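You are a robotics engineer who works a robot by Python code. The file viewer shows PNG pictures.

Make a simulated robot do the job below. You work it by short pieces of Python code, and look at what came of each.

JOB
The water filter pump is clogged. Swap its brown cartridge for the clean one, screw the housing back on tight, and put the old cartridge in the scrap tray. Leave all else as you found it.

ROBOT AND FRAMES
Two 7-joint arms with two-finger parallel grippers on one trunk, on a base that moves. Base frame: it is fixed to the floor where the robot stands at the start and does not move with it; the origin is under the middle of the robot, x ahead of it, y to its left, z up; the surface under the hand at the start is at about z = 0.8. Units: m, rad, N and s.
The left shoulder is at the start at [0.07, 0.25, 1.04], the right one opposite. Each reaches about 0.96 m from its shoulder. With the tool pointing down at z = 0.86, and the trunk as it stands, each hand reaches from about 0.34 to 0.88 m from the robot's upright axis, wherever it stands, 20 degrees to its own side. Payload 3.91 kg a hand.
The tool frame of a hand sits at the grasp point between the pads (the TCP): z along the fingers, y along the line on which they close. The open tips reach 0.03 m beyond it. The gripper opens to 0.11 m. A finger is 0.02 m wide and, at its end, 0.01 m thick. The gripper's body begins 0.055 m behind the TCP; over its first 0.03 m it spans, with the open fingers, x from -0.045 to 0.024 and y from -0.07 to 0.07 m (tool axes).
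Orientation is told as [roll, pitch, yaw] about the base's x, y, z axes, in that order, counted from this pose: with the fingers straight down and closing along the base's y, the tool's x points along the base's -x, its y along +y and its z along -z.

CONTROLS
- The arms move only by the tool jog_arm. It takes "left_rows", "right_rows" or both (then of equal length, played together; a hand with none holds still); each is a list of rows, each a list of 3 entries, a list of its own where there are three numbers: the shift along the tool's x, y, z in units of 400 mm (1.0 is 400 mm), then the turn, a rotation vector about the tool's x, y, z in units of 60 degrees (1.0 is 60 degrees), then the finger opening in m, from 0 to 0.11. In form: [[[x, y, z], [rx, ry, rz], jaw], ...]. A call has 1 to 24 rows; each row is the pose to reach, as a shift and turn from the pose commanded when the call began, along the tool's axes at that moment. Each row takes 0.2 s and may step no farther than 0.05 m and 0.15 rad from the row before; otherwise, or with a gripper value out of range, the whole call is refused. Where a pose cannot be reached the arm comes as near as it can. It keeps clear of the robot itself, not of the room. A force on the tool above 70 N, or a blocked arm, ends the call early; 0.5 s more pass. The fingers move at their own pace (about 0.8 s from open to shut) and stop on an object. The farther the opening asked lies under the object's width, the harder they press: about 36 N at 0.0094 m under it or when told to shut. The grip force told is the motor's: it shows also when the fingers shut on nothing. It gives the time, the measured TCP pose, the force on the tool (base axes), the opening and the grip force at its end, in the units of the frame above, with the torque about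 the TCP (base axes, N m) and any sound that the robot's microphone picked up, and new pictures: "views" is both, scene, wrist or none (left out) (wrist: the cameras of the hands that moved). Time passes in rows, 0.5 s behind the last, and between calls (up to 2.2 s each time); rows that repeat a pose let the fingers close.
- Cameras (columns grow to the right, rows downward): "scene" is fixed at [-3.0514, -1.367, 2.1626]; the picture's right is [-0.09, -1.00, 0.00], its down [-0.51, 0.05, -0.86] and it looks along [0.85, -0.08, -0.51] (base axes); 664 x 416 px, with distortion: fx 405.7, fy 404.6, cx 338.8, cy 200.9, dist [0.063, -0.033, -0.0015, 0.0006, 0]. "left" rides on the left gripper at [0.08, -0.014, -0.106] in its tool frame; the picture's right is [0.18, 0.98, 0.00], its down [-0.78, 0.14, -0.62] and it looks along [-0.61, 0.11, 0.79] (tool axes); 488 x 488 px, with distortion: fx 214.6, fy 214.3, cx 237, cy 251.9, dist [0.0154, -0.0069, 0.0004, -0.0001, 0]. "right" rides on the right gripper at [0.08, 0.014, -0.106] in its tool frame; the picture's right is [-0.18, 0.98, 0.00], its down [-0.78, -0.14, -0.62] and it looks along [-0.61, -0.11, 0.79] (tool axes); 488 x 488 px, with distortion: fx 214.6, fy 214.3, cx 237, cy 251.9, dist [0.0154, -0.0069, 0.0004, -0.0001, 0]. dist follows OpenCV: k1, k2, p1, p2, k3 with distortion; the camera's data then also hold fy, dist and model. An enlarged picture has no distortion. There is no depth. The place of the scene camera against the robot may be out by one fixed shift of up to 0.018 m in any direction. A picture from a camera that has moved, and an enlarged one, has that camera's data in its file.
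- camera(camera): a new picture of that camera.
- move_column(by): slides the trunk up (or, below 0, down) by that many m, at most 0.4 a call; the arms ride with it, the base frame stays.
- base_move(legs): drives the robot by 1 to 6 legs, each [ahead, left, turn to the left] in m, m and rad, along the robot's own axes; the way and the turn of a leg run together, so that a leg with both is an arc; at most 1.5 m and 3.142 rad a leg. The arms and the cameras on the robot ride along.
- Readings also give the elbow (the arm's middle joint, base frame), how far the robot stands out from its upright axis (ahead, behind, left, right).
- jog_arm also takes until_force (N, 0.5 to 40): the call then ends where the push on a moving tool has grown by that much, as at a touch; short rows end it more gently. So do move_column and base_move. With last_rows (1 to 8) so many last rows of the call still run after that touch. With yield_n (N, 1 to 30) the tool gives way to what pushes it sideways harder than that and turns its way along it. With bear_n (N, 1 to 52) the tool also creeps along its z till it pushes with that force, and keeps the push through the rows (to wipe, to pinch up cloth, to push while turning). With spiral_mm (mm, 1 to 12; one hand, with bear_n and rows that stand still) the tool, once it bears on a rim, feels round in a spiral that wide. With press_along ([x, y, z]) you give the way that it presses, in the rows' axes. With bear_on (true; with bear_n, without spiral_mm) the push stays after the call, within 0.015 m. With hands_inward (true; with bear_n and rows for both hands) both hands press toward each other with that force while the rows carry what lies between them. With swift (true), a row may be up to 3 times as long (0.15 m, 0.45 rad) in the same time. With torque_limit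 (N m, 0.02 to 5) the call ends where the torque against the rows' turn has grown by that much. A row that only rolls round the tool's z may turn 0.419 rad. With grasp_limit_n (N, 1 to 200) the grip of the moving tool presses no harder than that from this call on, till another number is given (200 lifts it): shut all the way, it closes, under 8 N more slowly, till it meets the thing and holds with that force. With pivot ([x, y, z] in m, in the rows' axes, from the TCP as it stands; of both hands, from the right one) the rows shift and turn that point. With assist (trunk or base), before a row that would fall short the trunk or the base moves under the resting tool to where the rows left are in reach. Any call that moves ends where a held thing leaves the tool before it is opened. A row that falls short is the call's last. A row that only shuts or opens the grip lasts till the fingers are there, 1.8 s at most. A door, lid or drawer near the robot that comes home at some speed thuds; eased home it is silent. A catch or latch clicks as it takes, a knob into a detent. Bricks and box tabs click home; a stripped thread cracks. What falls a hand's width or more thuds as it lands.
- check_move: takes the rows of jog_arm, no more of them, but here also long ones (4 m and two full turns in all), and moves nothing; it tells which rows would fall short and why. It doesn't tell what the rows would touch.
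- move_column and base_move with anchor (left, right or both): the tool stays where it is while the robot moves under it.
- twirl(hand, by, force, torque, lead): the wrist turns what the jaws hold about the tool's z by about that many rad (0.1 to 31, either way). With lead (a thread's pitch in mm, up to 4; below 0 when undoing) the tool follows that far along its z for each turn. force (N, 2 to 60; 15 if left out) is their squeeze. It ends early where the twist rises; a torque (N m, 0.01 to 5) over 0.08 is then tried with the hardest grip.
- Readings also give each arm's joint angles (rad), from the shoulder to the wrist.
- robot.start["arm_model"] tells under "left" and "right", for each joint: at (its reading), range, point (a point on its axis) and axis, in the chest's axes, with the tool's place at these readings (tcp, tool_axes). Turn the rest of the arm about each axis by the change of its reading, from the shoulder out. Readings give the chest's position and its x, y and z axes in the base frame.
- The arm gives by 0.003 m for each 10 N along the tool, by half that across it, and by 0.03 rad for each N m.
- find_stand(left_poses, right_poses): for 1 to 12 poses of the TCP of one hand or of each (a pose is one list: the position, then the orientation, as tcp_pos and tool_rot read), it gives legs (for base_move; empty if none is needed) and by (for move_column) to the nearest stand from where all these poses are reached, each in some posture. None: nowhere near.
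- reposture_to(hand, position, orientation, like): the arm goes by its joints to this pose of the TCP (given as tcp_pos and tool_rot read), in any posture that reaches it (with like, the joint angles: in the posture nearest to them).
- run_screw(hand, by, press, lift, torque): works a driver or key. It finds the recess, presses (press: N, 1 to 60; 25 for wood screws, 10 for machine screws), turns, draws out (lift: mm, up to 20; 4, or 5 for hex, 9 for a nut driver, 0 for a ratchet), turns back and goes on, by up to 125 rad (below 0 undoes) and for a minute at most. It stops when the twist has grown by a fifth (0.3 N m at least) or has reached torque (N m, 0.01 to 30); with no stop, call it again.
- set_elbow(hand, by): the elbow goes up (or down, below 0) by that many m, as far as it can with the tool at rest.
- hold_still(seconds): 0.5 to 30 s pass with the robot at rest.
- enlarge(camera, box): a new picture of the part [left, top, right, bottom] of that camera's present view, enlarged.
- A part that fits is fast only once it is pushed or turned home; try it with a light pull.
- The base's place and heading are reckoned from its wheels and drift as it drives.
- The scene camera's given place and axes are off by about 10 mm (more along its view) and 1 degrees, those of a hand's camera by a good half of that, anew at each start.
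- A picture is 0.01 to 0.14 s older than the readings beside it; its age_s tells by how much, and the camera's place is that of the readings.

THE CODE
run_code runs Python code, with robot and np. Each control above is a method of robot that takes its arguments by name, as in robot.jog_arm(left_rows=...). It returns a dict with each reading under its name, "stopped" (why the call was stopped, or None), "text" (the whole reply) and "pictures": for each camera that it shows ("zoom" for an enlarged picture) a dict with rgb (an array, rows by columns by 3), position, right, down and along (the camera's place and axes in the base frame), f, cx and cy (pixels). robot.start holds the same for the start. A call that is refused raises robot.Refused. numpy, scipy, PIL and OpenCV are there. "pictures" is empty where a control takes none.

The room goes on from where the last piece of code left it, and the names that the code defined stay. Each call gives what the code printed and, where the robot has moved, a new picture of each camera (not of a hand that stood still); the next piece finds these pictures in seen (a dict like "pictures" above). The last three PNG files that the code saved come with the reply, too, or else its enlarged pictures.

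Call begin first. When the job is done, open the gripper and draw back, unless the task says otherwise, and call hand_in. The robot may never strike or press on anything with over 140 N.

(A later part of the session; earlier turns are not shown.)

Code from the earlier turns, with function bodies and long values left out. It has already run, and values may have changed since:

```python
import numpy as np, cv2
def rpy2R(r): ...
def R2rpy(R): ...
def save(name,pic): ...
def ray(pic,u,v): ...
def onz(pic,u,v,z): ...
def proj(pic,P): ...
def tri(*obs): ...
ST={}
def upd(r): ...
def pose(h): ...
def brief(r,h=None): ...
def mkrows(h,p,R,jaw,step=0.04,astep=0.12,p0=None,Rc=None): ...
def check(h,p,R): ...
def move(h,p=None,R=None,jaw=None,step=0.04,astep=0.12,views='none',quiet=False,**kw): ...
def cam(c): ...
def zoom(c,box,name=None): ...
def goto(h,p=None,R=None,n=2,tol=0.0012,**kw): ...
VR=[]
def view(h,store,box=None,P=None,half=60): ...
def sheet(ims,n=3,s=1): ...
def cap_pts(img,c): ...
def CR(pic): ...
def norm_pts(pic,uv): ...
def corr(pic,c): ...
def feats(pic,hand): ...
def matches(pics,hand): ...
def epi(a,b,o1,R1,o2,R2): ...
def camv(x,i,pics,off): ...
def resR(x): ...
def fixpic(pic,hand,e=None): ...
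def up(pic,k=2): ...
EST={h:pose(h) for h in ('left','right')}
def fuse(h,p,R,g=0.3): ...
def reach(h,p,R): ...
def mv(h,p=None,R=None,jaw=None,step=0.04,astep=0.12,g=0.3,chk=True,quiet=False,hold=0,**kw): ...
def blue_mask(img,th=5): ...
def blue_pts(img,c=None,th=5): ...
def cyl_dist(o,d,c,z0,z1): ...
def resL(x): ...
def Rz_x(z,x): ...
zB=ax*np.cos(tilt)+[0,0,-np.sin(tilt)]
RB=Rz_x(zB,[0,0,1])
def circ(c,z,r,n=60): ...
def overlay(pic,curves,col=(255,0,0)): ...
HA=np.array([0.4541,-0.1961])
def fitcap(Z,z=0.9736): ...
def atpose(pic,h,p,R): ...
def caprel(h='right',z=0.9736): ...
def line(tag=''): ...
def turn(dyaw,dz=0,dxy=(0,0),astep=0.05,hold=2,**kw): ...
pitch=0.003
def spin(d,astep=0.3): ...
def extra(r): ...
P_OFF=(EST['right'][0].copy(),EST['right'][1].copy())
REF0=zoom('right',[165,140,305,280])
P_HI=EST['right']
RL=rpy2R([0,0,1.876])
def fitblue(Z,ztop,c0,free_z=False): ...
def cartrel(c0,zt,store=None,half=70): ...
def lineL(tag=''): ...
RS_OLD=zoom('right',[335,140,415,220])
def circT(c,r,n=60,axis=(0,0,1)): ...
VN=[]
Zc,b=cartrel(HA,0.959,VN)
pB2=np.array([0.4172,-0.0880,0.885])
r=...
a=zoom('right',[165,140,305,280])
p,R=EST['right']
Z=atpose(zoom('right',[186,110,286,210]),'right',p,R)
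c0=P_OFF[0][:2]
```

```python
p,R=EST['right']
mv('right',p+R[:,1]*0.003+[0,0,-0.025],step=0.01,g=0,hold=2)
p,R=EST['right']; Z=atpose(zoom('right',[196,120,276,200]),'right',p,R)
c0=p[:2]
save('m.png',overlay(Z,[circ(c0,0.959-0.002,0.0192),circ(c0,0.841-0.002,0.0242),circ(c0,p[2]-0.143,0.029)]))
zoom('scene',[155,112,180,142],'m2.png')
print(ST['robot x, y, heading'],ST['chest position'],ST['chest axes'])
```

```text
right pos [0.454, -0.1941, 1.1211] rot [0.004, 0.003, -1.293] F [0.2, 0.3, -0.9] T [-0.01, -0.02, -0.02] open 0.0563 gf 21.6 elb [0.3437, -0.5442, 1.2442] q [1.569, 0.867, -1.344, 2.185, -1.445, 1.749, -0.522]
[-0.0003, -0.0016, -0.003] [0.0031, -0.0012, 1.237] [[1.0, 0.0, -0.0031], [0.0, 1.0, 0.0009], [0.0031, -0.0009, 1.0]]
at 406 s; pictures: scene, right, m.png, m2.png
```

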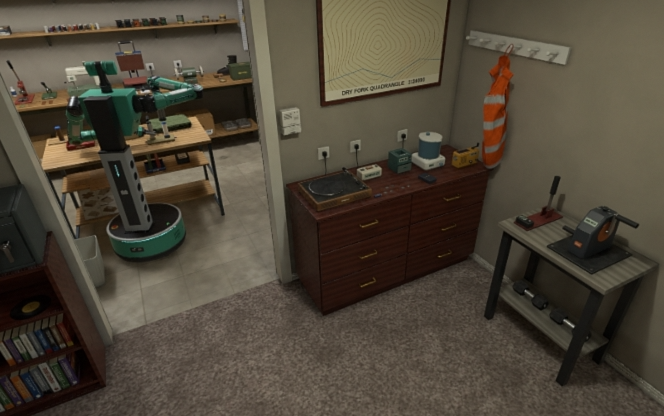

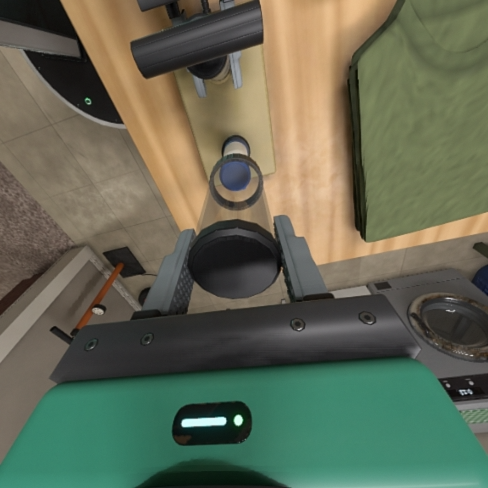

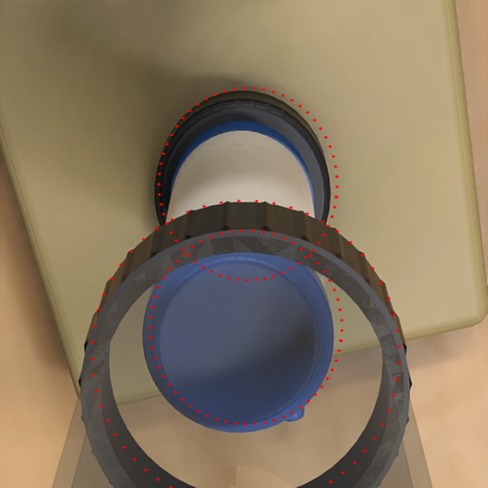

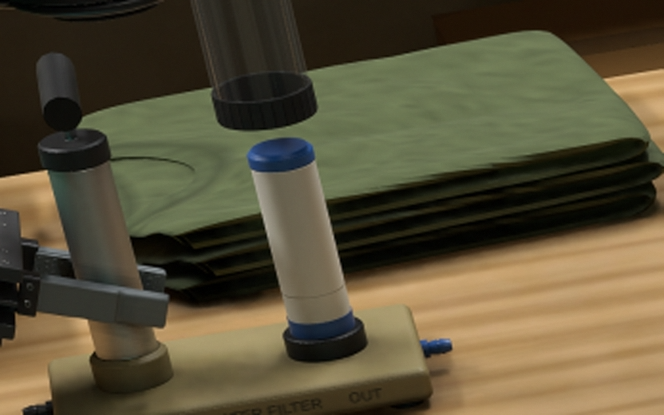

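```python
p,R=EST['right']; t=p-R[:,1]*0.0012
r=mv('right',[t[0],t[1],0.993],step=0.006,g=0,until_force=3)
r=upd(robot.hold_still(seconds=1)); line()
a=zoom('right',[165,140,305,280])
p,R=EST['right']; Z=atpose(zoom('right',[201,135,271,205]),'right',p,R); c0=p[:2]
save('m.png',np.hstack([REF0['rgb'],a['rgb'],overlay(Z,[circ(c0,0.841-0.002,0.0242),circ(c0,p[2]-0.143,0.029)])]))
zoom('scene',[158,122,178,142],'m2.png')
```

```text
right pos [0.4527, -0.1957, 0.9944] rot [0.004, 0.003, -1.293] F [0.7, -1.0, -1.3] T [0.02, 0.04, -0.01] open 0.0563 gf 21.7 elb [0.333, -0.5485, 1.1882] q [1.363, 0.887, -1.497, 2.196, -1.733, 1.569, -0.546]
 R z [0.4527, -0.1957, 0.9946] yaw [0.004, 0.003, -1.293] F [0.3, -0.3, -0.9] T [-0.01, -0.02, 0.02] op 0.0563 | L F [-1.0, -0.4, 0.1] T [-0.02, 0.05, 0.01]
at 412 s; pictures: scene, right, m.png, m2.png
```

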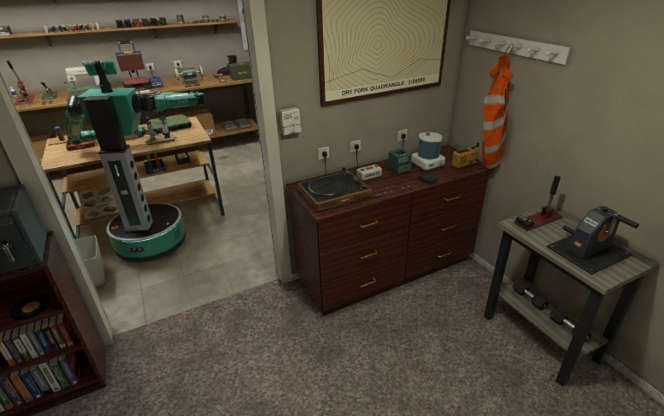

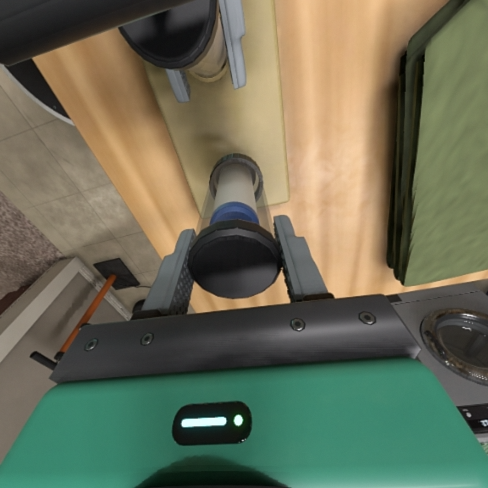

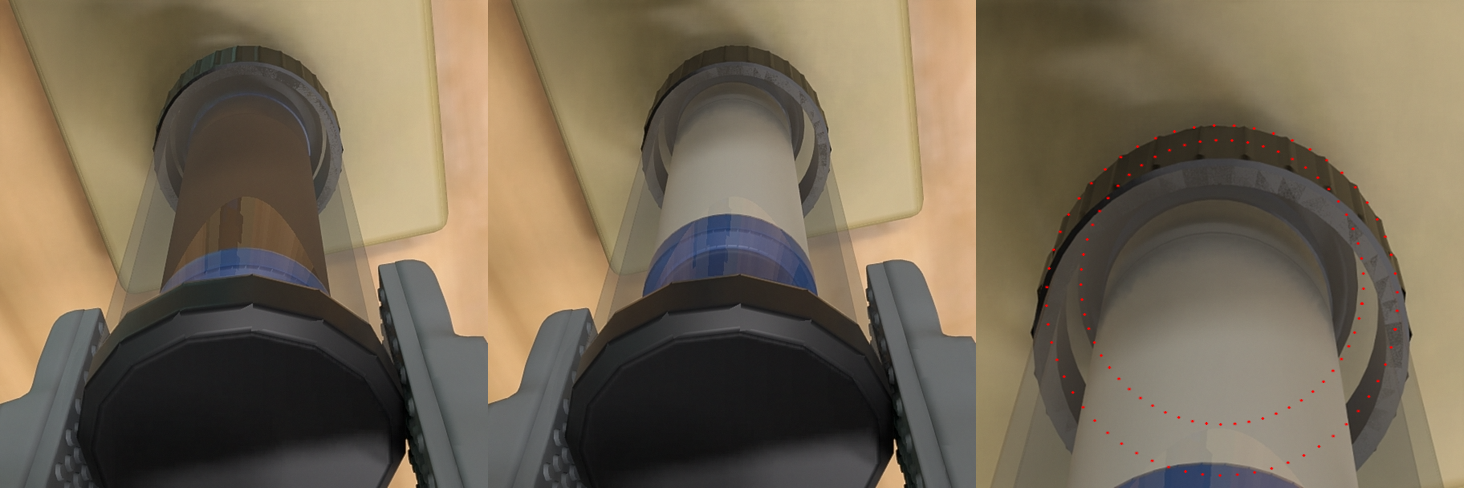

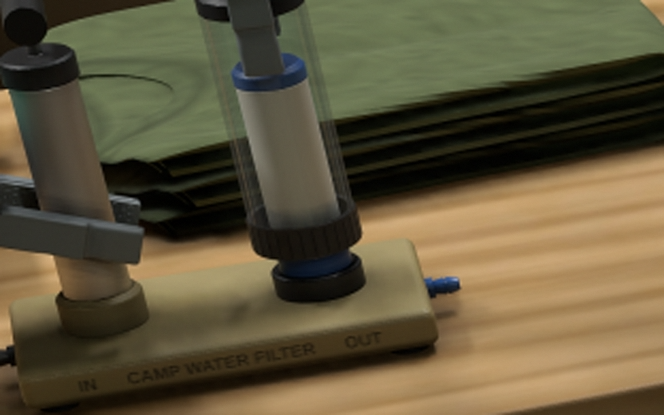

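```python
p,R=EST['right']; t=p-R[:,1]*0.0005
mv('right',[t[0],t[1],0.983],step=0.002,g=0,hold=2,quiet=True,chk=False); line()
for i in range(12):
    r=turn(0,dz=-0.001,hold=2); print('     EST',EST['right'][0])
    if ST['right_contact_force'][2]>2.5: break
save('m.png',np.hstack([REF0['rgb'],zoom('right',[165,140,305,280])['rgb']]))
zoom('scene',[158,122,178,142],'m2.png')
```

```text
R z [0.453, -0.1952, 0.984] yaw [0.004, 0.003, -1.293] F [0.1, 0.1, -1.3] T [0.02, 0.02, 0.02] op 0.0563 | L F [-0.9, -0.5, 0.2] T [0.0, 0.01, 0.09]
 R z [0.453, -0.1953, 0.9822] yaw [0.004, 0.003, -1.293] F [0.3, 1.3, -1.3] T [-0.02, 0.02, 0.03] op 0.0563 | L F [-1.3, -1.7, 0.5] T [0.13, -0.07, 0.15]
     EST [ 0.4546 -0.1951  0.982 ]
 R z [0.453, -0.1953, 0.9822] yaw [0.004, 0.003, -1.293] F [-0.1, 0.3, -2.0] T [-0.01, -0.01, -0.03] op 0.0563 | L F [-1.1, -0.8, 0.0] T [0.13, -0.13, 0.2]
     EST [ 0.4546 -0.1951  0.981 ]
 R z [0.4527, -0.1951, 0.9813] yaw [0.004, 0.003, -1.293] F [0.2, 0.2, -1.7] T [-0.03, 0.0, -0.05] op 0.0563 | L F [-1.4, -2.2, 0.1] T [0.08, 0.1, -0.2]
     EST [ 0.4546 -0.1951  0.98  ]
 R z [0.4538, -0.196, 0.9798] yaw [0.004, 0.003, -1.293] F [-0.6, 0.4, -1.7] T [0.01, 0.02, -0.02] op 0.0563 | L F [-1.6, -2.2, 0.1] T [-0.02, 0.0, -0.03]
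     EST [ 0.4546 -0.1951  0.979 ]
 R z [0.4518, -0.1954, 0.9785] yaw [0.003, 0.002, -1.29] F [0.5, -0.4, -0.1] T [-0.14, 0.01, 0.0] op 0.0563 | L F [-1.3, -0.8, 0.6] T [-0.02, -0.06, 0.1]
     EST [ 0.4546 -0.1951  0.978 ]
 R z [0.4526, -0.1962, 0.9778] yaw [0.001, 0.002, -1.292] F [1.8, -2.9, -3.2] T [-0.06, 0.05, -0.04] op 0.0563 | L F [-2.0, 0.1, 1.5] T [0.02, 0.03, 0.03]
     EST [ 0.4546 -0.1951  0.977 ]
 R z [0.4526, -0.1962, 0.9778] yaw [0.001, 0.002, -1.292] F [1.0, -3.0, -2.4] T [-0.1, 0.04, 0.01] op 0.0563 | L F [-1.0, -0.5, 0.0] T [-0.03, -0.08, -0.15]
     EST [ 0.4546 -0.1951  0.976 ]
 R z [0.4526, -0.1962, 0.9777] yaw [0.001, 0.002, -1.29] F [0.7, -0.9, 0.3] T [-0.09, 0.09, -0.02] op 0.0563 | L F [-1.6, -0.1, 0.4] T [0.14, -0.14, 0.21]
     EST [ 0.4546 -0.1951  0.975 ]
 R z [0.4526, -0.1962, 0.9777] yaw [0.001, 0.004, -1.29] F [0.1, -1.5, 1.7] T [-0.07, 0.11, -0.03] op 0.0563 | L F [-1.0, -1.5, 0.6] T [0.09, -0.08, 0.13]
     EST [ 0.4546 -0.1951  0.974 ]
 R z [0.4526, -0.1962, 0.9777] yaw [0.001, 0.002, -1.29] F [2.9, -1.8, 7.9] T [-0.1, 0.15, 0.02] op 0.0563 | L F [-1.9, -1.2, 0.9] T [-0.06, -0.11, -0.13]
     EST [ 0.4546 -0.1951  0.973 ]
at 421 s; pictures: scene, right, m.png, m2.png
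```

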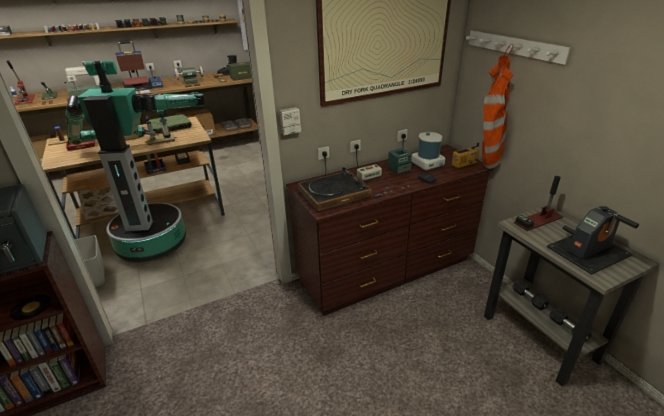

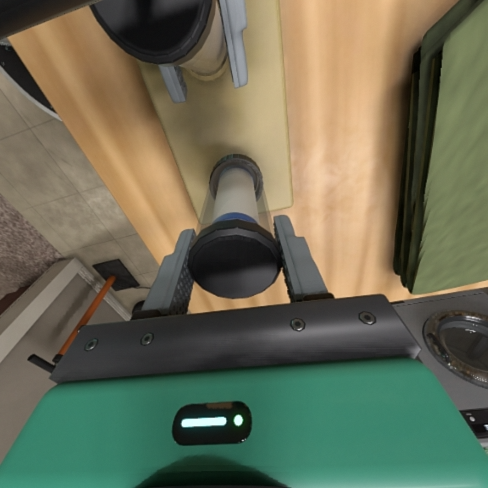

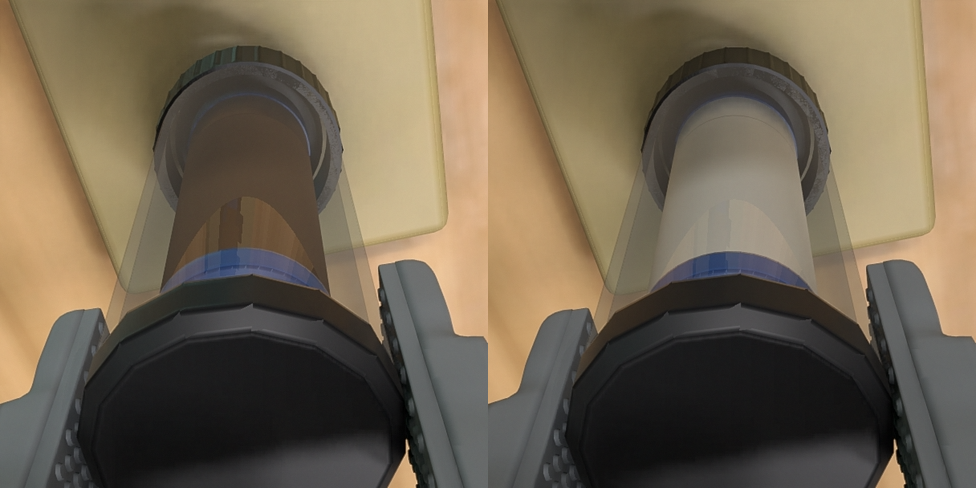

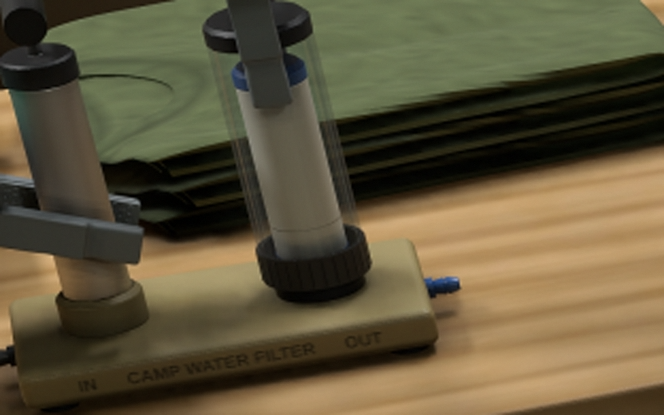

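```python
turn(0,dz=0.0007,hold=2)
IN=0
def screw_stroke(total,stepa=0.4,Fz=4.0,tmax=0.15):
    global IN
    done=0
    while done<total-1e-6:
        a=min(stepa,total-done)
        F=np.array(ST['right_contact_force'])
        dz=-a*pitch/(2*np.pi)+np.clip((F[2]-Fz)*0.00012,-0.0005,0.0005)*(abs(F[2]-Fz)>2.5)
        dxy=np.clip(F[:2]*0.00007,-0.0005,0.0005)*(abs(F[:2])>3)
        r=turn(-a,dz=dz,dxy=dxy,astep=0.1,hold=3); done+=a; IN+=a
        print('    in',round(IN,2),np.round(EST['right'][0],4))
        if r['stopped'] or np.linalg.norm(ST['right_contact_force'])>20 or ST['right_torque'][2]>tmax: break
    return done
d=screw_stroke(3.2)
```

```text
R z [0.4526, -0.1962, 0.9777] yaw [0.001, 0.002, -1.29] F [0.1, -1.3, 5.4] T [-0.07, 0.14, -0.02] op 0.0563 | L F [-1.4, -1.4, 0.0] T [0.03, 0.15, -0.13]
 R z [0.4527, -0.1961, 0.9775] yaw [-0.002, 0.002, -1.698] F [-1.8, -5.9, 4.7] T [-0.02, 0.01, 0.01] op 0.0563 | L F [-0.4, 0.1, -0.3] T [0.03, 0.16, -0.23]
    in 0.4 [ 0.4546 -0.1951  0.9735]
 R z [0.4527, -0.1962, 0.9774] yaw [0.001, 0.002, -2.092] F [-1.0, -1.6, 5.0] T [-0.07, 0.05, 0.04] op 0.0563 | L F [-0.1, 0.1, 0.1] T [0.05, 0.06, -0.06]
    in 0.8 [ 0.4546 -0.1955  0.9733]
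 R z [0.4528, -0.1956, 0.9758] yaw [0.001, 0.004, -2.497] F [-0.9, -0.1, 7.2] T [-0.04, 0.04, 0.02] op 0.0563 | L F [0.3, -2.3, 0.3] T [0.08, 0.13, -0.23]
    in 1.2 [ 0.4546 -0.1955  0.9731]
 R z [0.4528, -0.1955, 0.9756] yaw [0.002, 0.005, -2.892] F [-0.3, -2.1, 5.0] T [-0.01, 0.02, 0.04] op 0.0563 | L F [-0.8, 0.2, -0.2] T [0.16, -0.12, 0.18]
    in 1.6 [ 0.4546 -0.1955  0.9733]
 R z [0.4528, -0.1956, 0.9754] yaw [0.001, 0.002, 2.988] F [-1.0, -1.7, 5.6] T [-0.32, 0.02, 0.08] op 0.0563 | L F [-1.1, -0.1, -1.3] T [0.03, -0.09, 0.15]
    in 2.0 [ 0.4546 -0.1955  0.9731]
 R z [0.4533, -0.1949, 0.9759] yaw [0.002, 0.004, 2.587] F [-1.6, -5.2, 7.7] T [-0.34, 0.07, 0.02] op 0.0563 | L F [0.5, 0.4, 0.7] T [-0.01, 0.05, -0.05]
    in 2.4 [ 0.4546 -0.1955  0.9729]
 R z [0.4533, -0.195, 0.9757] yaw [0.0, 0.001, 2.19] F [0.3, 1.4, 4.8] T [-0.3, 0.02, 0.02] op 0.0563 | L F [-0.8, -0.5, 0.2] T [0.16, -0.11, 0.15]
    in 2.8 [ 0.4546 -0.1959  0.9732]
 R z [0.4533, -0.195, 0.9755] yaw [-0.001, 0.002, 1.791] F [1.2, -1.7, 2.2] T [-0.27, 0.26, 0.06] op 0.0563 | L F [-1.3, -0.3, 0.8] T [0.1, -0.07, 0.12]
    in 3.2 [ 0.4546 -0.1959  0.973 ]
at 435 s; pictures: scene, right
```

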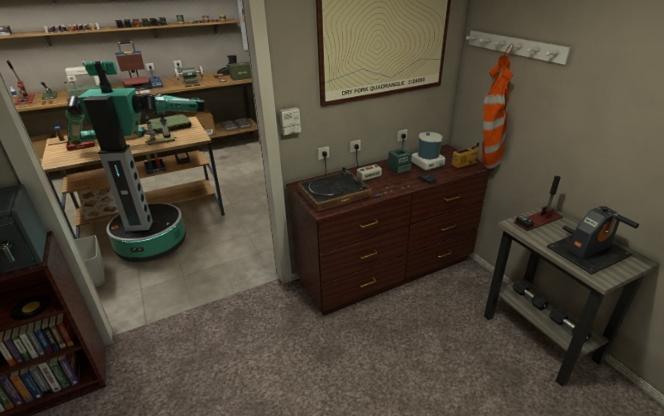

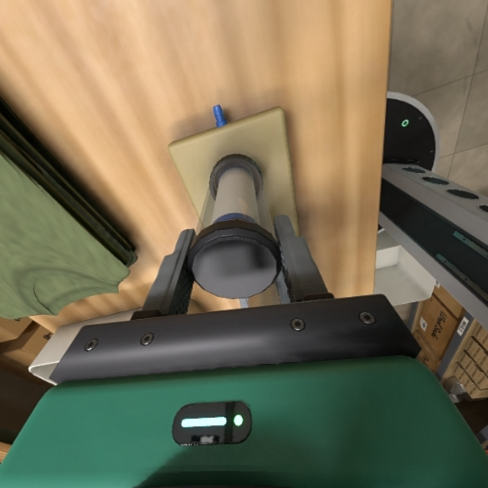

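```python
for dz in (0.002,0.002,0.0015): turn(0,dz=dz,hold=3)
turn(0,dz=-0.0035,hold=3); print(EST['right'][0])
```

```text
R z [0.4533, -0.195, 0.9755] yaw [-0.001, 0.002, 1.791] F [1.3, 0.0, -0.9] T [-0.21, 0.23, -0.01] op 0.0563 | L F [-1.8, 0.0, 1.1] T [0.04, 0.07, -0.21]
 R z [0.4533, -0.195, 0.9755] yaw [-0.001, 0.003, 1.793] F [2.6, 1.5, -5.3] T [-0.24, 0.24, -0.05] op 0.0563 | L F [-2.3, -1.1, 1.0] T [0.05, 0.01, -0.15]
 R z [0.4533, -0.195, 0.9755] yaw [-0.001, 0.003, 1.793] F [1.2, 1.2, -12.2] T [-0.25, 0.26, -0.05] op 0.0563 | L F [-1.2, 0.0, 1.2] T [0.06, 0.01, -0.08]
 R z [0.4533, -0.195, 0.9755] yaw [-0.001, 0.003, 1.793] F [0.6, -0.3, -0.6] T [-0.27, 0.33, -0.04] op 0.0563 | L F [-1.8, 0.2, 0.5] T [-0.06, -0.03, -0.18]
[ 0.4546 -0.1959  0.975 ]
at 439 s; pictures: scene
```

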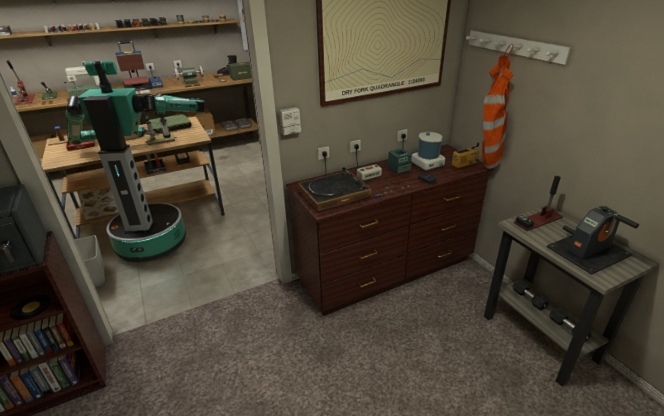

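```python
mv('right',jaw=0.075,g=0,chk=False,hold=3,quiet=True); line('open')
rots=[];ps=[]
for i in range(4):
    spin(1.3); r=upd(robot.hold_still(seconds=0.5)); rots.append(ST['right_tool_rot'][:2]); ps.append(ST['right_tcp_pos'])
    V=[];view('right',V,P=np.r_[HA,0.98],half=85)
    Z=fixpic(V[0]['zoom'],'right'); print(ST['right_tcp_pos'],ST['right_tool_rot'],fitcap(Z,0.9736+0.0075))
print(np.mean(rots,0),np.mean(ps,0),EST['right'][0],R2rpy(EST['right'][1]))
zoom('scene',[152,112,182,142],'m2.png')
```

```text
open R z [0.4533, -0.1944, 0.9756] yaw [0.0, 0.0, 1.784] F [0.2, -0.2, 0.4] T [0.0, 0.01, -0.01] op 0.0751 | L F [-0.8, -1.0, 1.1] T [0.04, 0.18, -0.17]
[0.4531, -0.1952, 0.9759] [-0.003, 0.004, 3.084] [ 0.4543 -0.1968  0.0281]
[0.4528, -0.1947, 0.9758] [0.001, 0.005, -1.9] [ 0.4529 -0.1958  0.0282]
[0.454, -0.1968, 0.976] [0.003, 0.001, -0.599] [ 0.4548 -0.1971  0.0284]
[0.4521, -0.1971, 0.9752] [0.001, -0.005, 0.701] [ 0.4539 -0.1968  0.028 ]
[0.0005 0.0013] [ 0.453  -0.196   0.9758] [ 0.4546 -0.1959  0.975 ] [0.0006 0.0003 0.7005]
at 450 s; pictures: scene, right, m2.png
```

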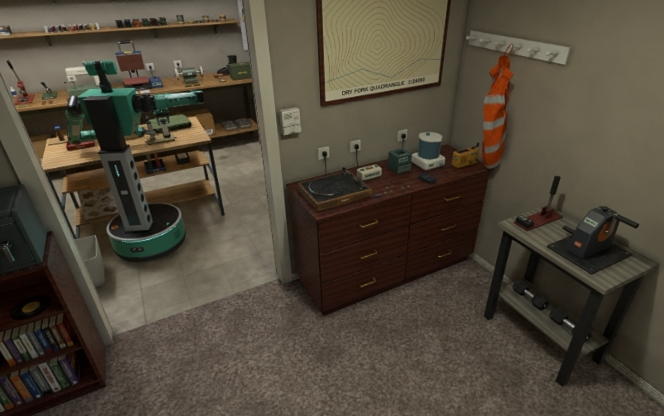

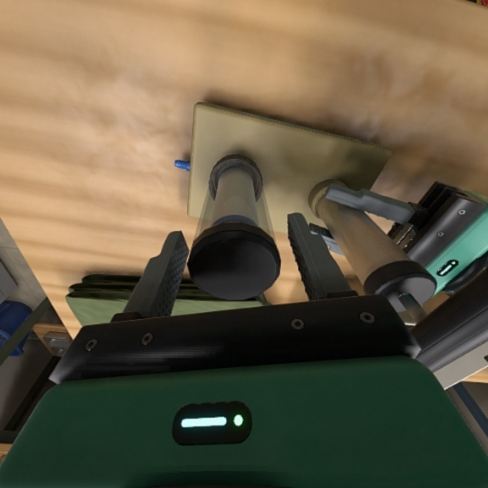

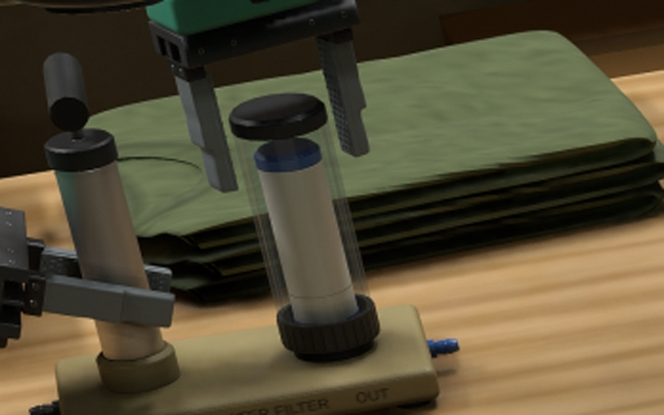

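```python
def grip_cap(F=25):
    mv('right',jaw=0.0,g=0,chk=False,hold=3,quiet=True,grasp_limit_n=10); line('light')
    mv('right',jaw=0.0,g=0,chk=False,hold=3,quiet=True,grasp_limit_n=F); line('firm')
def release_cap():
    Fz=ST['right_contact_force'][2]
    turn(0,dz=np.clip(Fz*0.0003,-0.002,0.002),hold=2)
    mv('right',jaw=0.075,g=0,chk=False,hold=2,quiet=True); line('open')
for k in range(2):
    grip_cap()
    d=screw_stroke(5.2,stepa=0.65,Fz=2.0)
    if d<5.1: break
    release_cap(); spin(d)
    mv('right',[0.4546,-0.1959,EST['right'][0][2]],g=0,chk=False,hold=1,quiet=True)
zoom('scene',[152,112,182,142],'m2.png')
```

```text
light R z [0.4525, -0.1974, 0.975] yaw [0.0, -0.006, 0.702] F [0.5, -1.1, -0.9] T [-0.04, -0.01, -0.01] op 0.0563 | L F [-2.1, 0.7, 1.3] T [0.03, -0.09, 0.17]
firm R z [0.4525, -0.1974, 0.975] yaw [0.0, -0.006, 0.702] F [0.7, 1.2, -0.2] T [0.0, -0.03, -0.03] op 0.056 | L F [-2.0, -1.5, 0.5] T [0.12, -0.08, 0.09]
 R z [0.4522, -0.1967, 0.9747] yaw [0.001, -0.008, 0.051] F [-1.3, -1.9, 0.4] T [-0.07, -0.04, -0.04] op 0.056 | L F [-1.1, 1.1, 0.0] T [0.1, -0.07, 0.19]
    in 3.85 [ 0.4546 -0.1959  0.9747]
 R z [0.4515, -0.1954, 0.9731] yaw [0.001, -0.004, -0.594] F [-7.5, 1.9, 1.9] T [-0.3, 0.0, 0.01] op 0.056 | L F [0.4, -2.2, 0.5] T [0.03, 0.21, -0.14]
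    in 4.5 [ 0.4546 -0.1959  0.9744]
 R z [0.452, -0.195, 0.9728] yaw [0.001, 0.0, -1.244] F [-2.7, 4.8, -0.4] T [-0.03, -0.1, 0.04] op 0.056 | L F [-1.7, -0.8, 0.3] T [0.03, -0.01, -0.07]
    in 5.15 [ 0.4541 -0.1959  0.9741]
 R z [0.4526, -0.1944, 0.9725] yaw [0.002, 0.001, -1.898] F [1.4, 2.1, -0.5] T [0.01, -0.02, 0.03] op 0.056 | L F [-1.5, -1.6, 1.1] T [0.01, 0.11, -0.14]
    in 5.8 [ 0.4541 -0.1955  0.9738]
 R z [0.4531, -0.1949, 0.9722] yaw [0.002, 0.0, -2.544] F [1.2, 0.9, 0.0] T [0.03, 0.23, -0.03] op 0.0559 | L F [-3.1, -0.2, 1.2] T [0.03, -0.11, -0.08]
    in 6.45 [ 0.4541 -0.1955  0.9734]
 R z [0.4545, -0.1963, 0.974] yaw [0.0, 0.002, 3.086] F [3.3, -1.1, 0.8] T [0.03, 0.02, 0.03] op 0.0559 | L F [-1.2, 0.8, 1.4] T [0.12, -0.15, 0.14]
    in 7.1 [ 0.4541 -0.1955  0.9731]
 R z [0.4544, -0.1975, 0.974] yaw [0.003, 0.002, 2.442] F [-0.2, -1.3, 0.0] T [-0.24, 0.04, 0.04] op 0.0559 | L F [-1.8, -0.2, 1.1] T [0.05, 0.17, -0.11]
    in 7.75 [ 0.4543 -0.1955  0.9728]
 R z [0.4531, -0.1968, 0.9709] yaw [0.001, -0.001, 1.781] F [0.1, -4.4, 0.2] T [0.05, 0.26, 0.06] op 0.0559 | L F [-1.1, 1.7, 1.8] T [0.13, -0.11, 0.11]
    in 8.4 [ 0.4543 -0.1955  0.9725]
 R z [0.4531, -0.1968, 0.9709] yaw [0.001, 0.001, 1.781] F [-0.3, -6.4, -0.1] T [0.02, 0.27, 0.04] op 0.0559 | L F [-1.3, 1.5, 0.9] T [0.05, 0.08, -0.18]
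open R z [0.4532, -0.1963, 0.9711] yaw [0.001, -0.001, 1.779] F [-0.5, -0.4, -0.6] T [0.02, -0.03, -0.02] op 0.075 | L F [-1.1, -0.8, 0.5] T [0.03, 0.18, -0.18]
light R z [0.4524, -0.1965, 0.9724] yaw [0.003, -0.007, 0.706] F [-0.6, 2.1, -0.2] T [0.0, 0.03, 0.01] op 0.0567 | L F [-1.1, -0.9, 0.3] T [0.09, -0.09, 0.16]
firm R z [0.4524, -0.1965, 0.9724] yaw [0.003, -0.007, 0.706] F [-0.2, 2.1, 0.0] T [-0.01, -0.01, 0.03] op 0.0561 | L F [-2.4, -2.0, 0.5] T [0.02, -0.08, -0.08]
 R z [0.4523, -0.1963, 0.9721] yaw [0.001, -0.007, 0.056] F [0.3, 0.7, -0.4] T [0.0, -0.05, 0.04] op 0.0561 | L F [-1.9, -1.3, 0.8] T [-0.04, 0.05, -0.03]
    in 9.05 [ 0.4546 -0.1959  0.9723]
 R z [0.4524, -0.1962, 0.9718] yaw [0.002, -0.005, -0.597] F [-3.3, 1.8, 1.0] T [-0.07, -0.02, 0.03] op 0.0561 | L F [-0.8, -1.0, 1.3] T [0.08, -0.1, 0.17]
    in 9.7 [ 0.4546 -0.1959  0.972 ]
 R z [0.4525, -0.1963, 0.9723] yaw [0.001, 0.001, -1.249] F [-0.3, 0.6, 0.6] T [-0.01, -0.02, -0.03] op 0.0561 | L F [-1.2, 0.2, 0.0] T [0.06, -0.07, 0.17]
    in 10.35 [ 0.4544 -0.1959  0.9716]
 R z [0.4527, -0.1963, 0.972] yaw [0.002, 0.003, -1.898] F [0.3, 2.7, -0.2] T [-0.01, -0.06, -0.01] op 0.0561 | L F [-1.4, 0.1, 0.3] T [-0.02, -0.09, -0.09]
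    in 11.0 [ 0.4544 -0.1959  0.9713]
 R z [0.454, -0.1967, 0.9717] yaw [0.002, 0.001, -2.55] F [-2.4, 1.0, -0.1] T [0.01, -0.05, 0.02] op 0.0561 | L F [-0.9, -0.8, 0.8] T [0.05, 0.14, -0.14]
    in 11.65 [ 0.4544 -0.1959  0.971 ]
 R z [0.4539, -0.1968, 0.9713] yaw [0.001, 0.002, 3.09] F [-0.8, 1.5, -0.1] T [0.01, -0.03, 0.0] op 0.0561 | L F [-2.5, -1.3, 1.1] T [0.08, 0.21, -0.17]
    in 12.3 [ 0.4544 -0.1959  0.9707]
 R z [0.4524, -0.1959, 0.9701] yaw [0.002, 0.004, 2.433] F [1.3, 1.7, 0.3] T [0.0, 0.21, -0.03] op 0.0561 | L F [-1.2, -0.5, 1.0] T [-0.06, -0.08, -0.09]
    in 12.95 [ 0.4544 -0.1959  0.9704]
 R z [0.4523, -0.1959, 0.9698] yaw [0.002, 0.001, 1.787] F [1.1, -3.1, -0.2] T [0.01, 0.22, -0.04] op 0.0561 | L F [-2.0, -0.3, 0.3] T [0.09, -0.06, 0.16]
    in 13.6 [ 0.4544 -0.1959  0.9701]
 R z [0.4523, -0.1959, 0.9698] yaw [0.002, 0.003, 1.787] F [1.5, -1.6, -0.5] T [0.0, 0.27, -0.08] op 0.0561 | L F [-2.1, -0.8, 1.0] T [-0.09, -0.04, -0.21]
open R z [0.4542, -0.1954, 0.97] yaw [-0.007, 0.005, 1.787] F [0.3, 0.9, -0.4] T [0.0, -0.03, -0.03] op 0.0753 | L F [-0.8, -2.2, 1.2] T [0.08, 0.22, -0.18]
at 505 s; pictures: scene, right, m2.png
```

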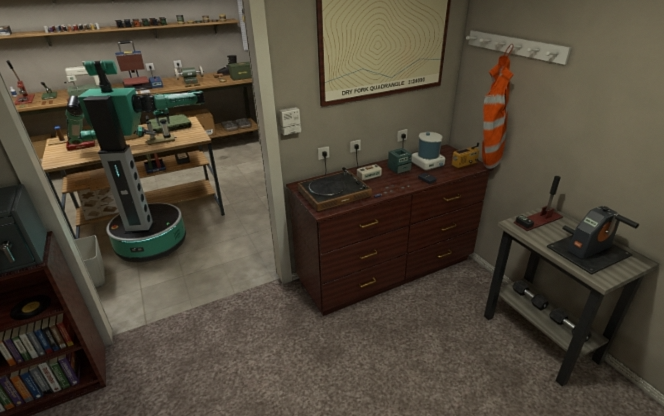

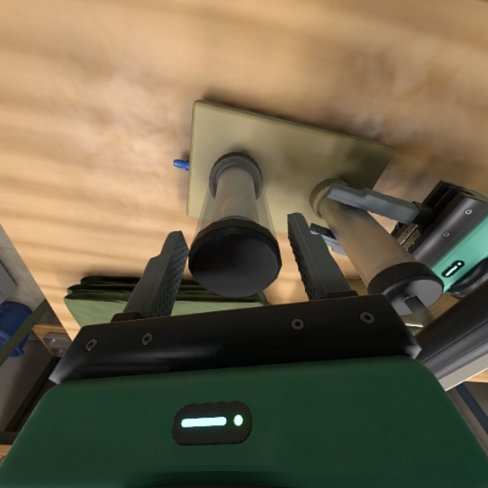

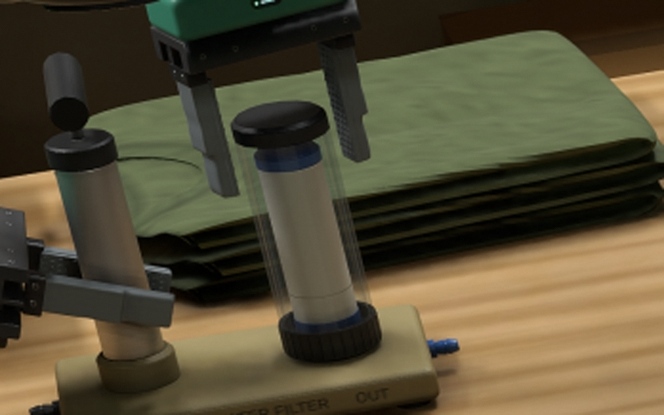

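```python
grip_cap()
d=screw_stroke(3.0,stepa=0.6,Fz=2.0)
if d>2.9:
    release_cap(); spin(2.4)
    mv('right',[0.4544,-0.1959,EST['right'][0][2]],g=0,chk=False,hold=1,quiet=True)
    grip_cap(200)
    d=screw_stroke(1.5,stepa=0.3,Fz=1.0,tmax=0.12)
    d=screw_stroke(0.9,stepa=0.1,Fz=1.0,tmax=0.30)
```

```text
light R z [0.4528, -0.1962, 0.9709] yaw [0.0, -0.005, 0.705] F [-2.4, 2.3, -0.1] T [0.02, -0.02, -0.01] op 0.0561 | L F [-1.5, -0.4, -0.1] T [-0.06, -0.01, -0.22]
firm R z [0.4529, -0.1962, 0.9709] yaw [0.0, -0.003, 0.705] F [-3.6, 2.6, -0.7] T [-0.05, -0.1, 0.0] op 0.0559 | L F [-0.1, -0.9, 0.5] T [0.07, 0.15, -0.17]
 R z [0.4528, -0.1965, 0.9706] yaw [-0.002, -0.006, 0.105] F [2.7, 1.3, -0.3] T [-0.02, 0.01, 0.05] op 0.0563 | L F [-2.5, 0.3, 0.6] T [0.07, 0.12, -0.13]
    in 14.2 [ 0.4543 -0.1959  0.9694]
 R z [0.4535, -0.1961, 0.9697] yaw [-0.003, -0.004, -0.496] F [0.2, -1.5, 2.5] T [-0.36, 0.01, 0.03] op 0.0563 | L F [-0.1, 0.7, 1.0] T [0.09, -0.07, 0.15]
    in 14.8 [ 0.4543 -0.1959  0.9691]
 R z [0.4533, -0.1963, 0.9694] yaw [-0.003, -0.004, -1.099] F [0.2, -0.1, 2.2] T [-0.3, 0.04, 0.04] op 0.0563 | L F [-1.0, -0.4, -0.2] T [0.12, -0.05, 0.11]
    in 15.4 [ 0.4543 -0.1959  0.9689]
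 R z [0.4528, -0.1966, 0.9695] yaw [-0.002, -0.002, -1.699] F [1.2, -1.6, 0.8] T [-0.27, 0.29, 0.01] op 0.0563 | L F [-1.7, 0.0, 0.8] T [0.09, 0.18, -0.19]
    in 16.0 [ 0.4543 -0.1959  0.9686]
 R z [0.4526, -0.1964, 0.9692] yaw [0.0, 0.001, -2.297] F [-2.2, -2.1, -0.1] T [0.03, 0.18, 0.03] op 0.0563 | L F [-0.7, 0.6, 0.3] T [0.17, -0.13, 0.15]
    in 16.6 [ 0.4543 -0.1959  0.9683]
 R z [0.4526, -0.1964, 0.9692] yaw [0.002, 0.001, -2.297] F [-1.8, -2.0, -0.3] T [0.03, 0.24, 0.01] op 0.0563 | L F [-0.8, 1.4, 1.5] T [0.11, -0.11, 0.09]
open R z [0.4539, -0.195, 0.9699] yaw [0.004, 0.005, -2.299] F [0.1, 0.4, -0.2] T [0.0, -0.01, -0.04] op 0.0752 | L F [-1.5, -0.5, -0.5] T [0.09, 0.22, -0.16]
light R z [0.454, -0.1962, 0.9687] yaw [0.0, -0.004, 0.101] F [0.1, 1.5, 0.2] T [0.01, -0.05, 0.04] op 0.0561 | L F [-1.3, -0.8, 0.6] T [-0.04, -0.03, -0.09]
firm R z [0.454, -0.1962, 0.9687] yaw [0.0, -0.004, 0.101] F [0.5, -1.1, -0.2] T [-0.05, -0.02, -0.03] op 0.0558 | L F [-2.5, 0.6, 0.6] T [0.07, 0.02, 0.04]
 R z [0.454, -0.1963, 0.9686] yaw [0.0, -0.005, -0.196] F [0.4, -1.6, -0.2] T [-0.04, -0.03, 0.03] op 0.0558 | L F [-0.5, 0.2, 0.7] T [0.18, -0.18, 0.15]
    in 16.9 [ 0.4544 -0.1959  0.9681]
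 R z [0.4539, -0.1965, 0.9685] yaw [0.0, -0.004, -0.493] F [-0.3, -1.5, 0.1] T [-0.01, -0.03, -0.04] op 0.0558 | L F [-1.9, 0.8, 0.8] T [0.12, -0.01, 0.07]
    in 17.2 [ 0.4544 -0.1959  0.968 ]
 R z [0.4538, -0.1967, 0.9683] yaw [0.001, -0.003, -0.795] F [3.2, -1.6, 0.8] T [-0.31, -0.02, 0.03] op 0.0558 | L F [-1.6, 0.7, 0.7] T [0.06, 0.17, -0.16]
    in 17.5 [ 0.4544 -0.1959  0.9678]
 R z [0.4524, -0.1963, 0.9681] yaw [0.001, -0.005, -1.098] F [-0.7, -4.8, 0.1] T [-0.27, -0.05, 0.01] op 0.0558 | L F [-1.5, 1.5, 0.7] T [0.12, -0.13, 0.17]
    in 17.8 [ 0.4546 -0.1959  0.9677]
 R z [0.4522, -0.1964, 0.9679] yaw [0.0, -0.003, -1.395] F [-0.1, -0.7, 0.0] T [-0.27, 0.02, 0.03] op 0.0558 | L F [-0.3, -1.0, 0.9] T [0.19, -0.08, 0.22]
    in 18.1 [ 0.4546 -0.1962  0.9675]
 R z [0.4521, -0.1964, 0.9679] yaw [-0.001, -0.003, -1.495] F [0.0, -0.2, 0.1] T [-0.3, 0.0, 0.04] op 0.0558 | L F [-1.8, 0.7, 0.7] T [0.1, -0.11, 0.18]
    in 18.2 [ 0.4546 -0.1962  0.9675]
 R z [0.4521, -0.1964, 0.9678] yaw [-0.002, -0.003, -1.596] F [-3.2, -0.4, 0.3] T [-0.28, 0.26, 0.07] op 0.0558 | L F [-1.3, -1.3, 1.0] T [-0.02, -0.02, -0.21]
    in 18.3 [ 0.4546 -0.1962  0.9674]
 R z [0.452, -0.1964, 0.9678] yaw [0.0, -0.002, -1.694] F [0.0, -1.2, 0.6] T [-0.25, 0.29, 0.04] op 0.0558 | L F [-2.3, -1.0, 0.5] T [0.01, 0.08, -0.1]
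    in 18.4 [ 0.4544 -0.1962  0.9674]
 R z [0.4519, -0.1964, 0.9678] yaw [0.0, -0.002, -1.79] F [2.1, -0.7, -3.0] T [-0.28, 0.26, 0.11] op 0.0558 | L F [-3.1, 0.9, 1.2] T [0.0, 0.02, 0.15]
    in 18.5 [ 0.4544 -0.1962  0.9673]
 R z [0.4528, -0.1966, 0.9665] yaw [-0.002, -0.002, -1.893] F [0.6, -0.2, -0.5] T [-0.27, 0.3, 0.22] op 0.0558 | L F [-1.8, -0.7, 0.8] T [0.06, -0.01, 0.03]
    in 18.6 [ 0.4544 -0.1962  0.9668]
 R z [0.4528, -0.1966, 0.9665] yaw [0.0, -0.003, -1.987] F [0.3, -0.2, -3.7] T [-0.26, 0.28, 0.27] op 0.0558 | L F [-2.7, -0.4, 0.5] T [0.01, -0.01, -0.15]
    in 18.7 [ 0.4544 -0.1962  0.9668]
 R z [0.4528, -0.1965, 0.9664] yaw [0.0, -0.001, -2.087] F [-3.2, -2.7, -1.0] T [-0.31, 0.28, 0.33] op 0.0558 | L F [-0.7, 1.0, 0.8] T [0.09, -0.17, 0.17]
    in 18.8 [ 0.4544 -0.1962  0.9662]
at 543 s; pictures: scene, right
```

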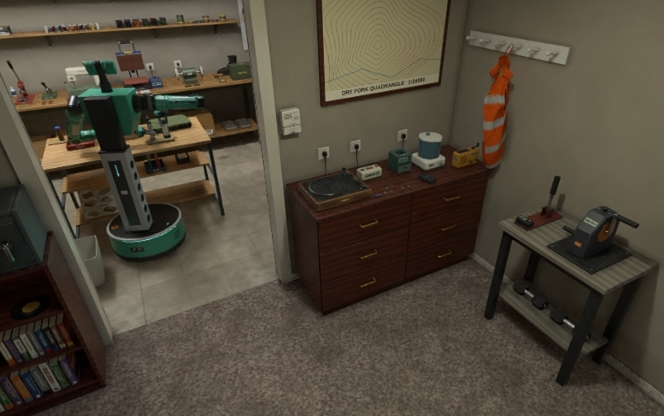

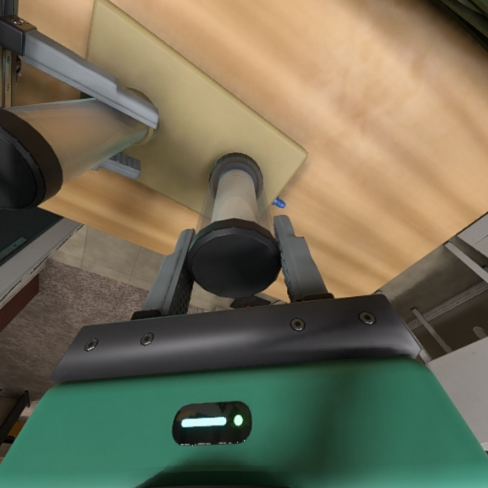

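```python
za=zoom('right',[165,140,305,280])
for i in range(10):
    r=turn(-0.035,astep=0.02,hold=3); IN+=0.035; print('   in',round(IN,3))
    if r['stopped'] or ST['right_torque'][2]>0.55: break
zb=zoom('right',[165,140,305,280]); save('m.png',np.hstack([za['rgb'],zb['rgb']]))
```

```text
R z [0.4528, -0.1966, 0.9664] yaw [0.0, -0.002, -2.125] F [-3.0, -0.1, -0.3] T [-0.3, 0.25, 0.33] op 0.0558 | L F [-1.5, -0.7, 1.0] T [-0.03, -0.03, -0.11]
   in 18.835
 R z [0.4528, -0.1965, 0.9664] yaw [-0.001, -0.001, -2.143] F [-2.1, -1.5, 0.5] T [-0.36, 0.26, 0.81] op 0.0558 | L F [-0.6, 1.9, 0.3] T [0.04, -0.01, 0.07]
   in 18.87
at 545 s; pictures: scene, right, m.png
```

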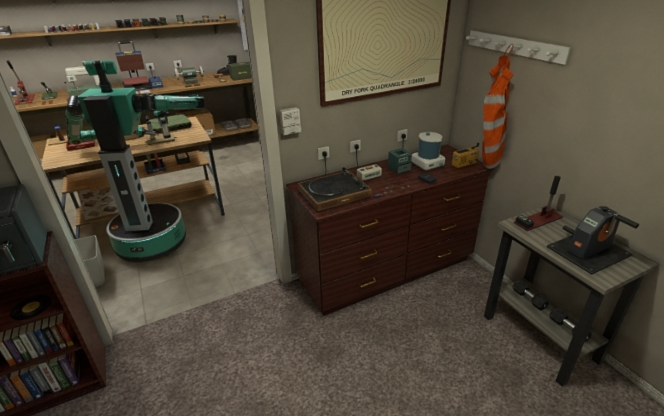

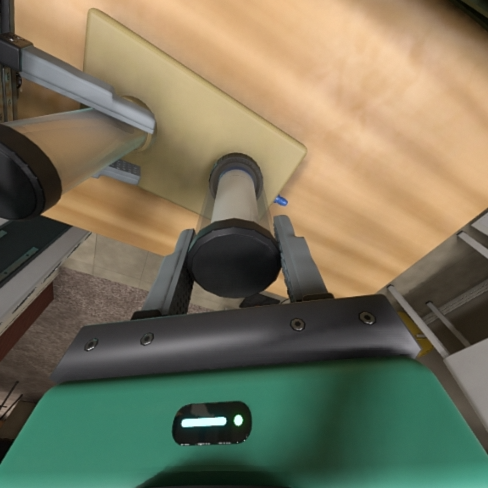

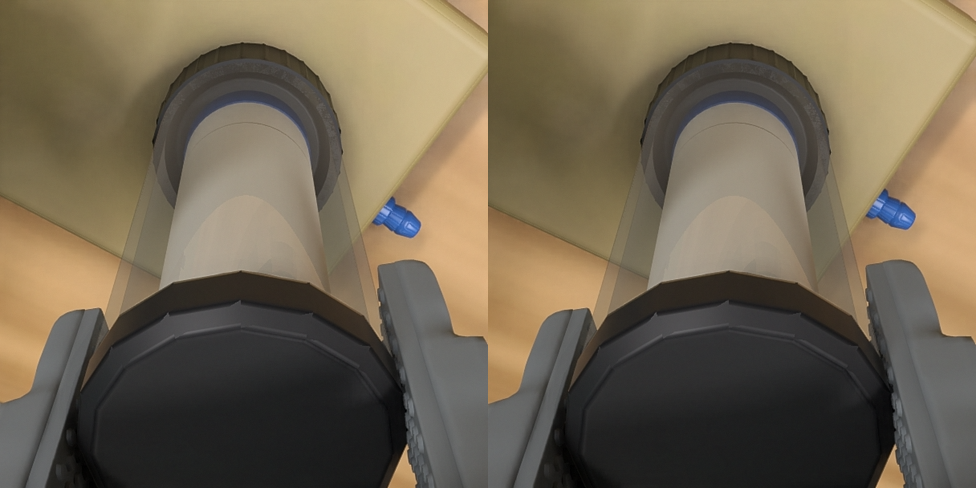

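```python
turn(0.012,astep=0.02,hold=2)
mv('right',jaw=0.08,g=0,chk=False,hold=3,quiet=True); line('open')
r=mv('right',EST['right'][0]+[0,0,0.13],step=0.02)
mv('left',jaw=0.07,g=0,chk=False,hold=3,quiet=True); lineL()
mv('left',pB2-zB*0.10,RB,step=0.015,until_force=8)
mv('right',[0.463,-0.19,1.10],[0,0,-2.1],jaw=0.11)
V=[];view('right',V,P=np.array([0.463,-0.19,0.965]),half=50)
Z=fixpic(V[0]['zoom'],'right'); print(fitcap(Z), fitcap(fixpic(VR[6]['zoom'],'right')))
save('m.png',np.hstack([VR[6]['zoom']['rgb'],Z['rgb']]))
zoom('scene',[152,112,182,142],'m2.png')
```

```text
R z [0.4528, -0.1965, 0.9664] yaw [-0.001, -0.001, -2.143] F [-1.8, -0.6, -0.1] T [-0.29, 0.28, 0.67] op 0.0558 | L F [-0.9, -0.5, 0.8] T [0.02, 0.16, -0.14]
open R z [0.4544, -0.1974, 0.9658] yaw [0.001, 0.006, -2.155] F [0.0, -0.4, 0.8] T [0.0, 0.03, 0.01] op 0.0799 | L F [-1.7, 0.0, 0.7] T [0.13, -0.17, 0.12]
right pos [0.4535, -0.198, 1.0964] rot [0.001, 0.006, -2.155] F [-0.3, -0.3, 0.4] T [-0.01, 0.0, 0.01] open 0.0799 gf 0.0 elb [0.3386, -0.5483, 1.2179] q [1.463, 0.878, -1.3, 2.201, -1.522, 1.758, 0.33]
 L [0.4176, -0.0876, 0.8852] [0.0, 1.218, 1.881] F [0.2, -0.3, -0.4] T [-0.01, 0.01, 0.01] op 0.0699 gf 0.2 EST [ 0.4169 -0.0882  0.885 ]
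left pos [0.3903, 0.0031, 0.9185] rot [0.003, 1.219, 1.883] F [-0.2, -0.2, 0.6] T [0.0, 0.01, 0.0] open 0.0699 gf 0.2 elb [0.2189, 0.5241, 0.9929] q [0.511, 0.803, -1.244, 2.231, -2.487, 0.375, 0.075]
right pos [0.4631, -0.1908, 1.1011] rot [0.001, 0.004, -2.102] F [-0.2, -0.7, 0.1] T [-0.04, 0.0, 0.02] open 0.1098 gf 0.0 elb [0.3468, -0.5378, 1.217] q [1.466, 0.846, -1.3, 2.171, -1.525, 1.763, 0.278]
[ 0.4538 -0.198   0.0277] [ 0.4531 -0.1956  0.0276]
at 557 s; pictures: scene, right, left, m.png, m2.png
```

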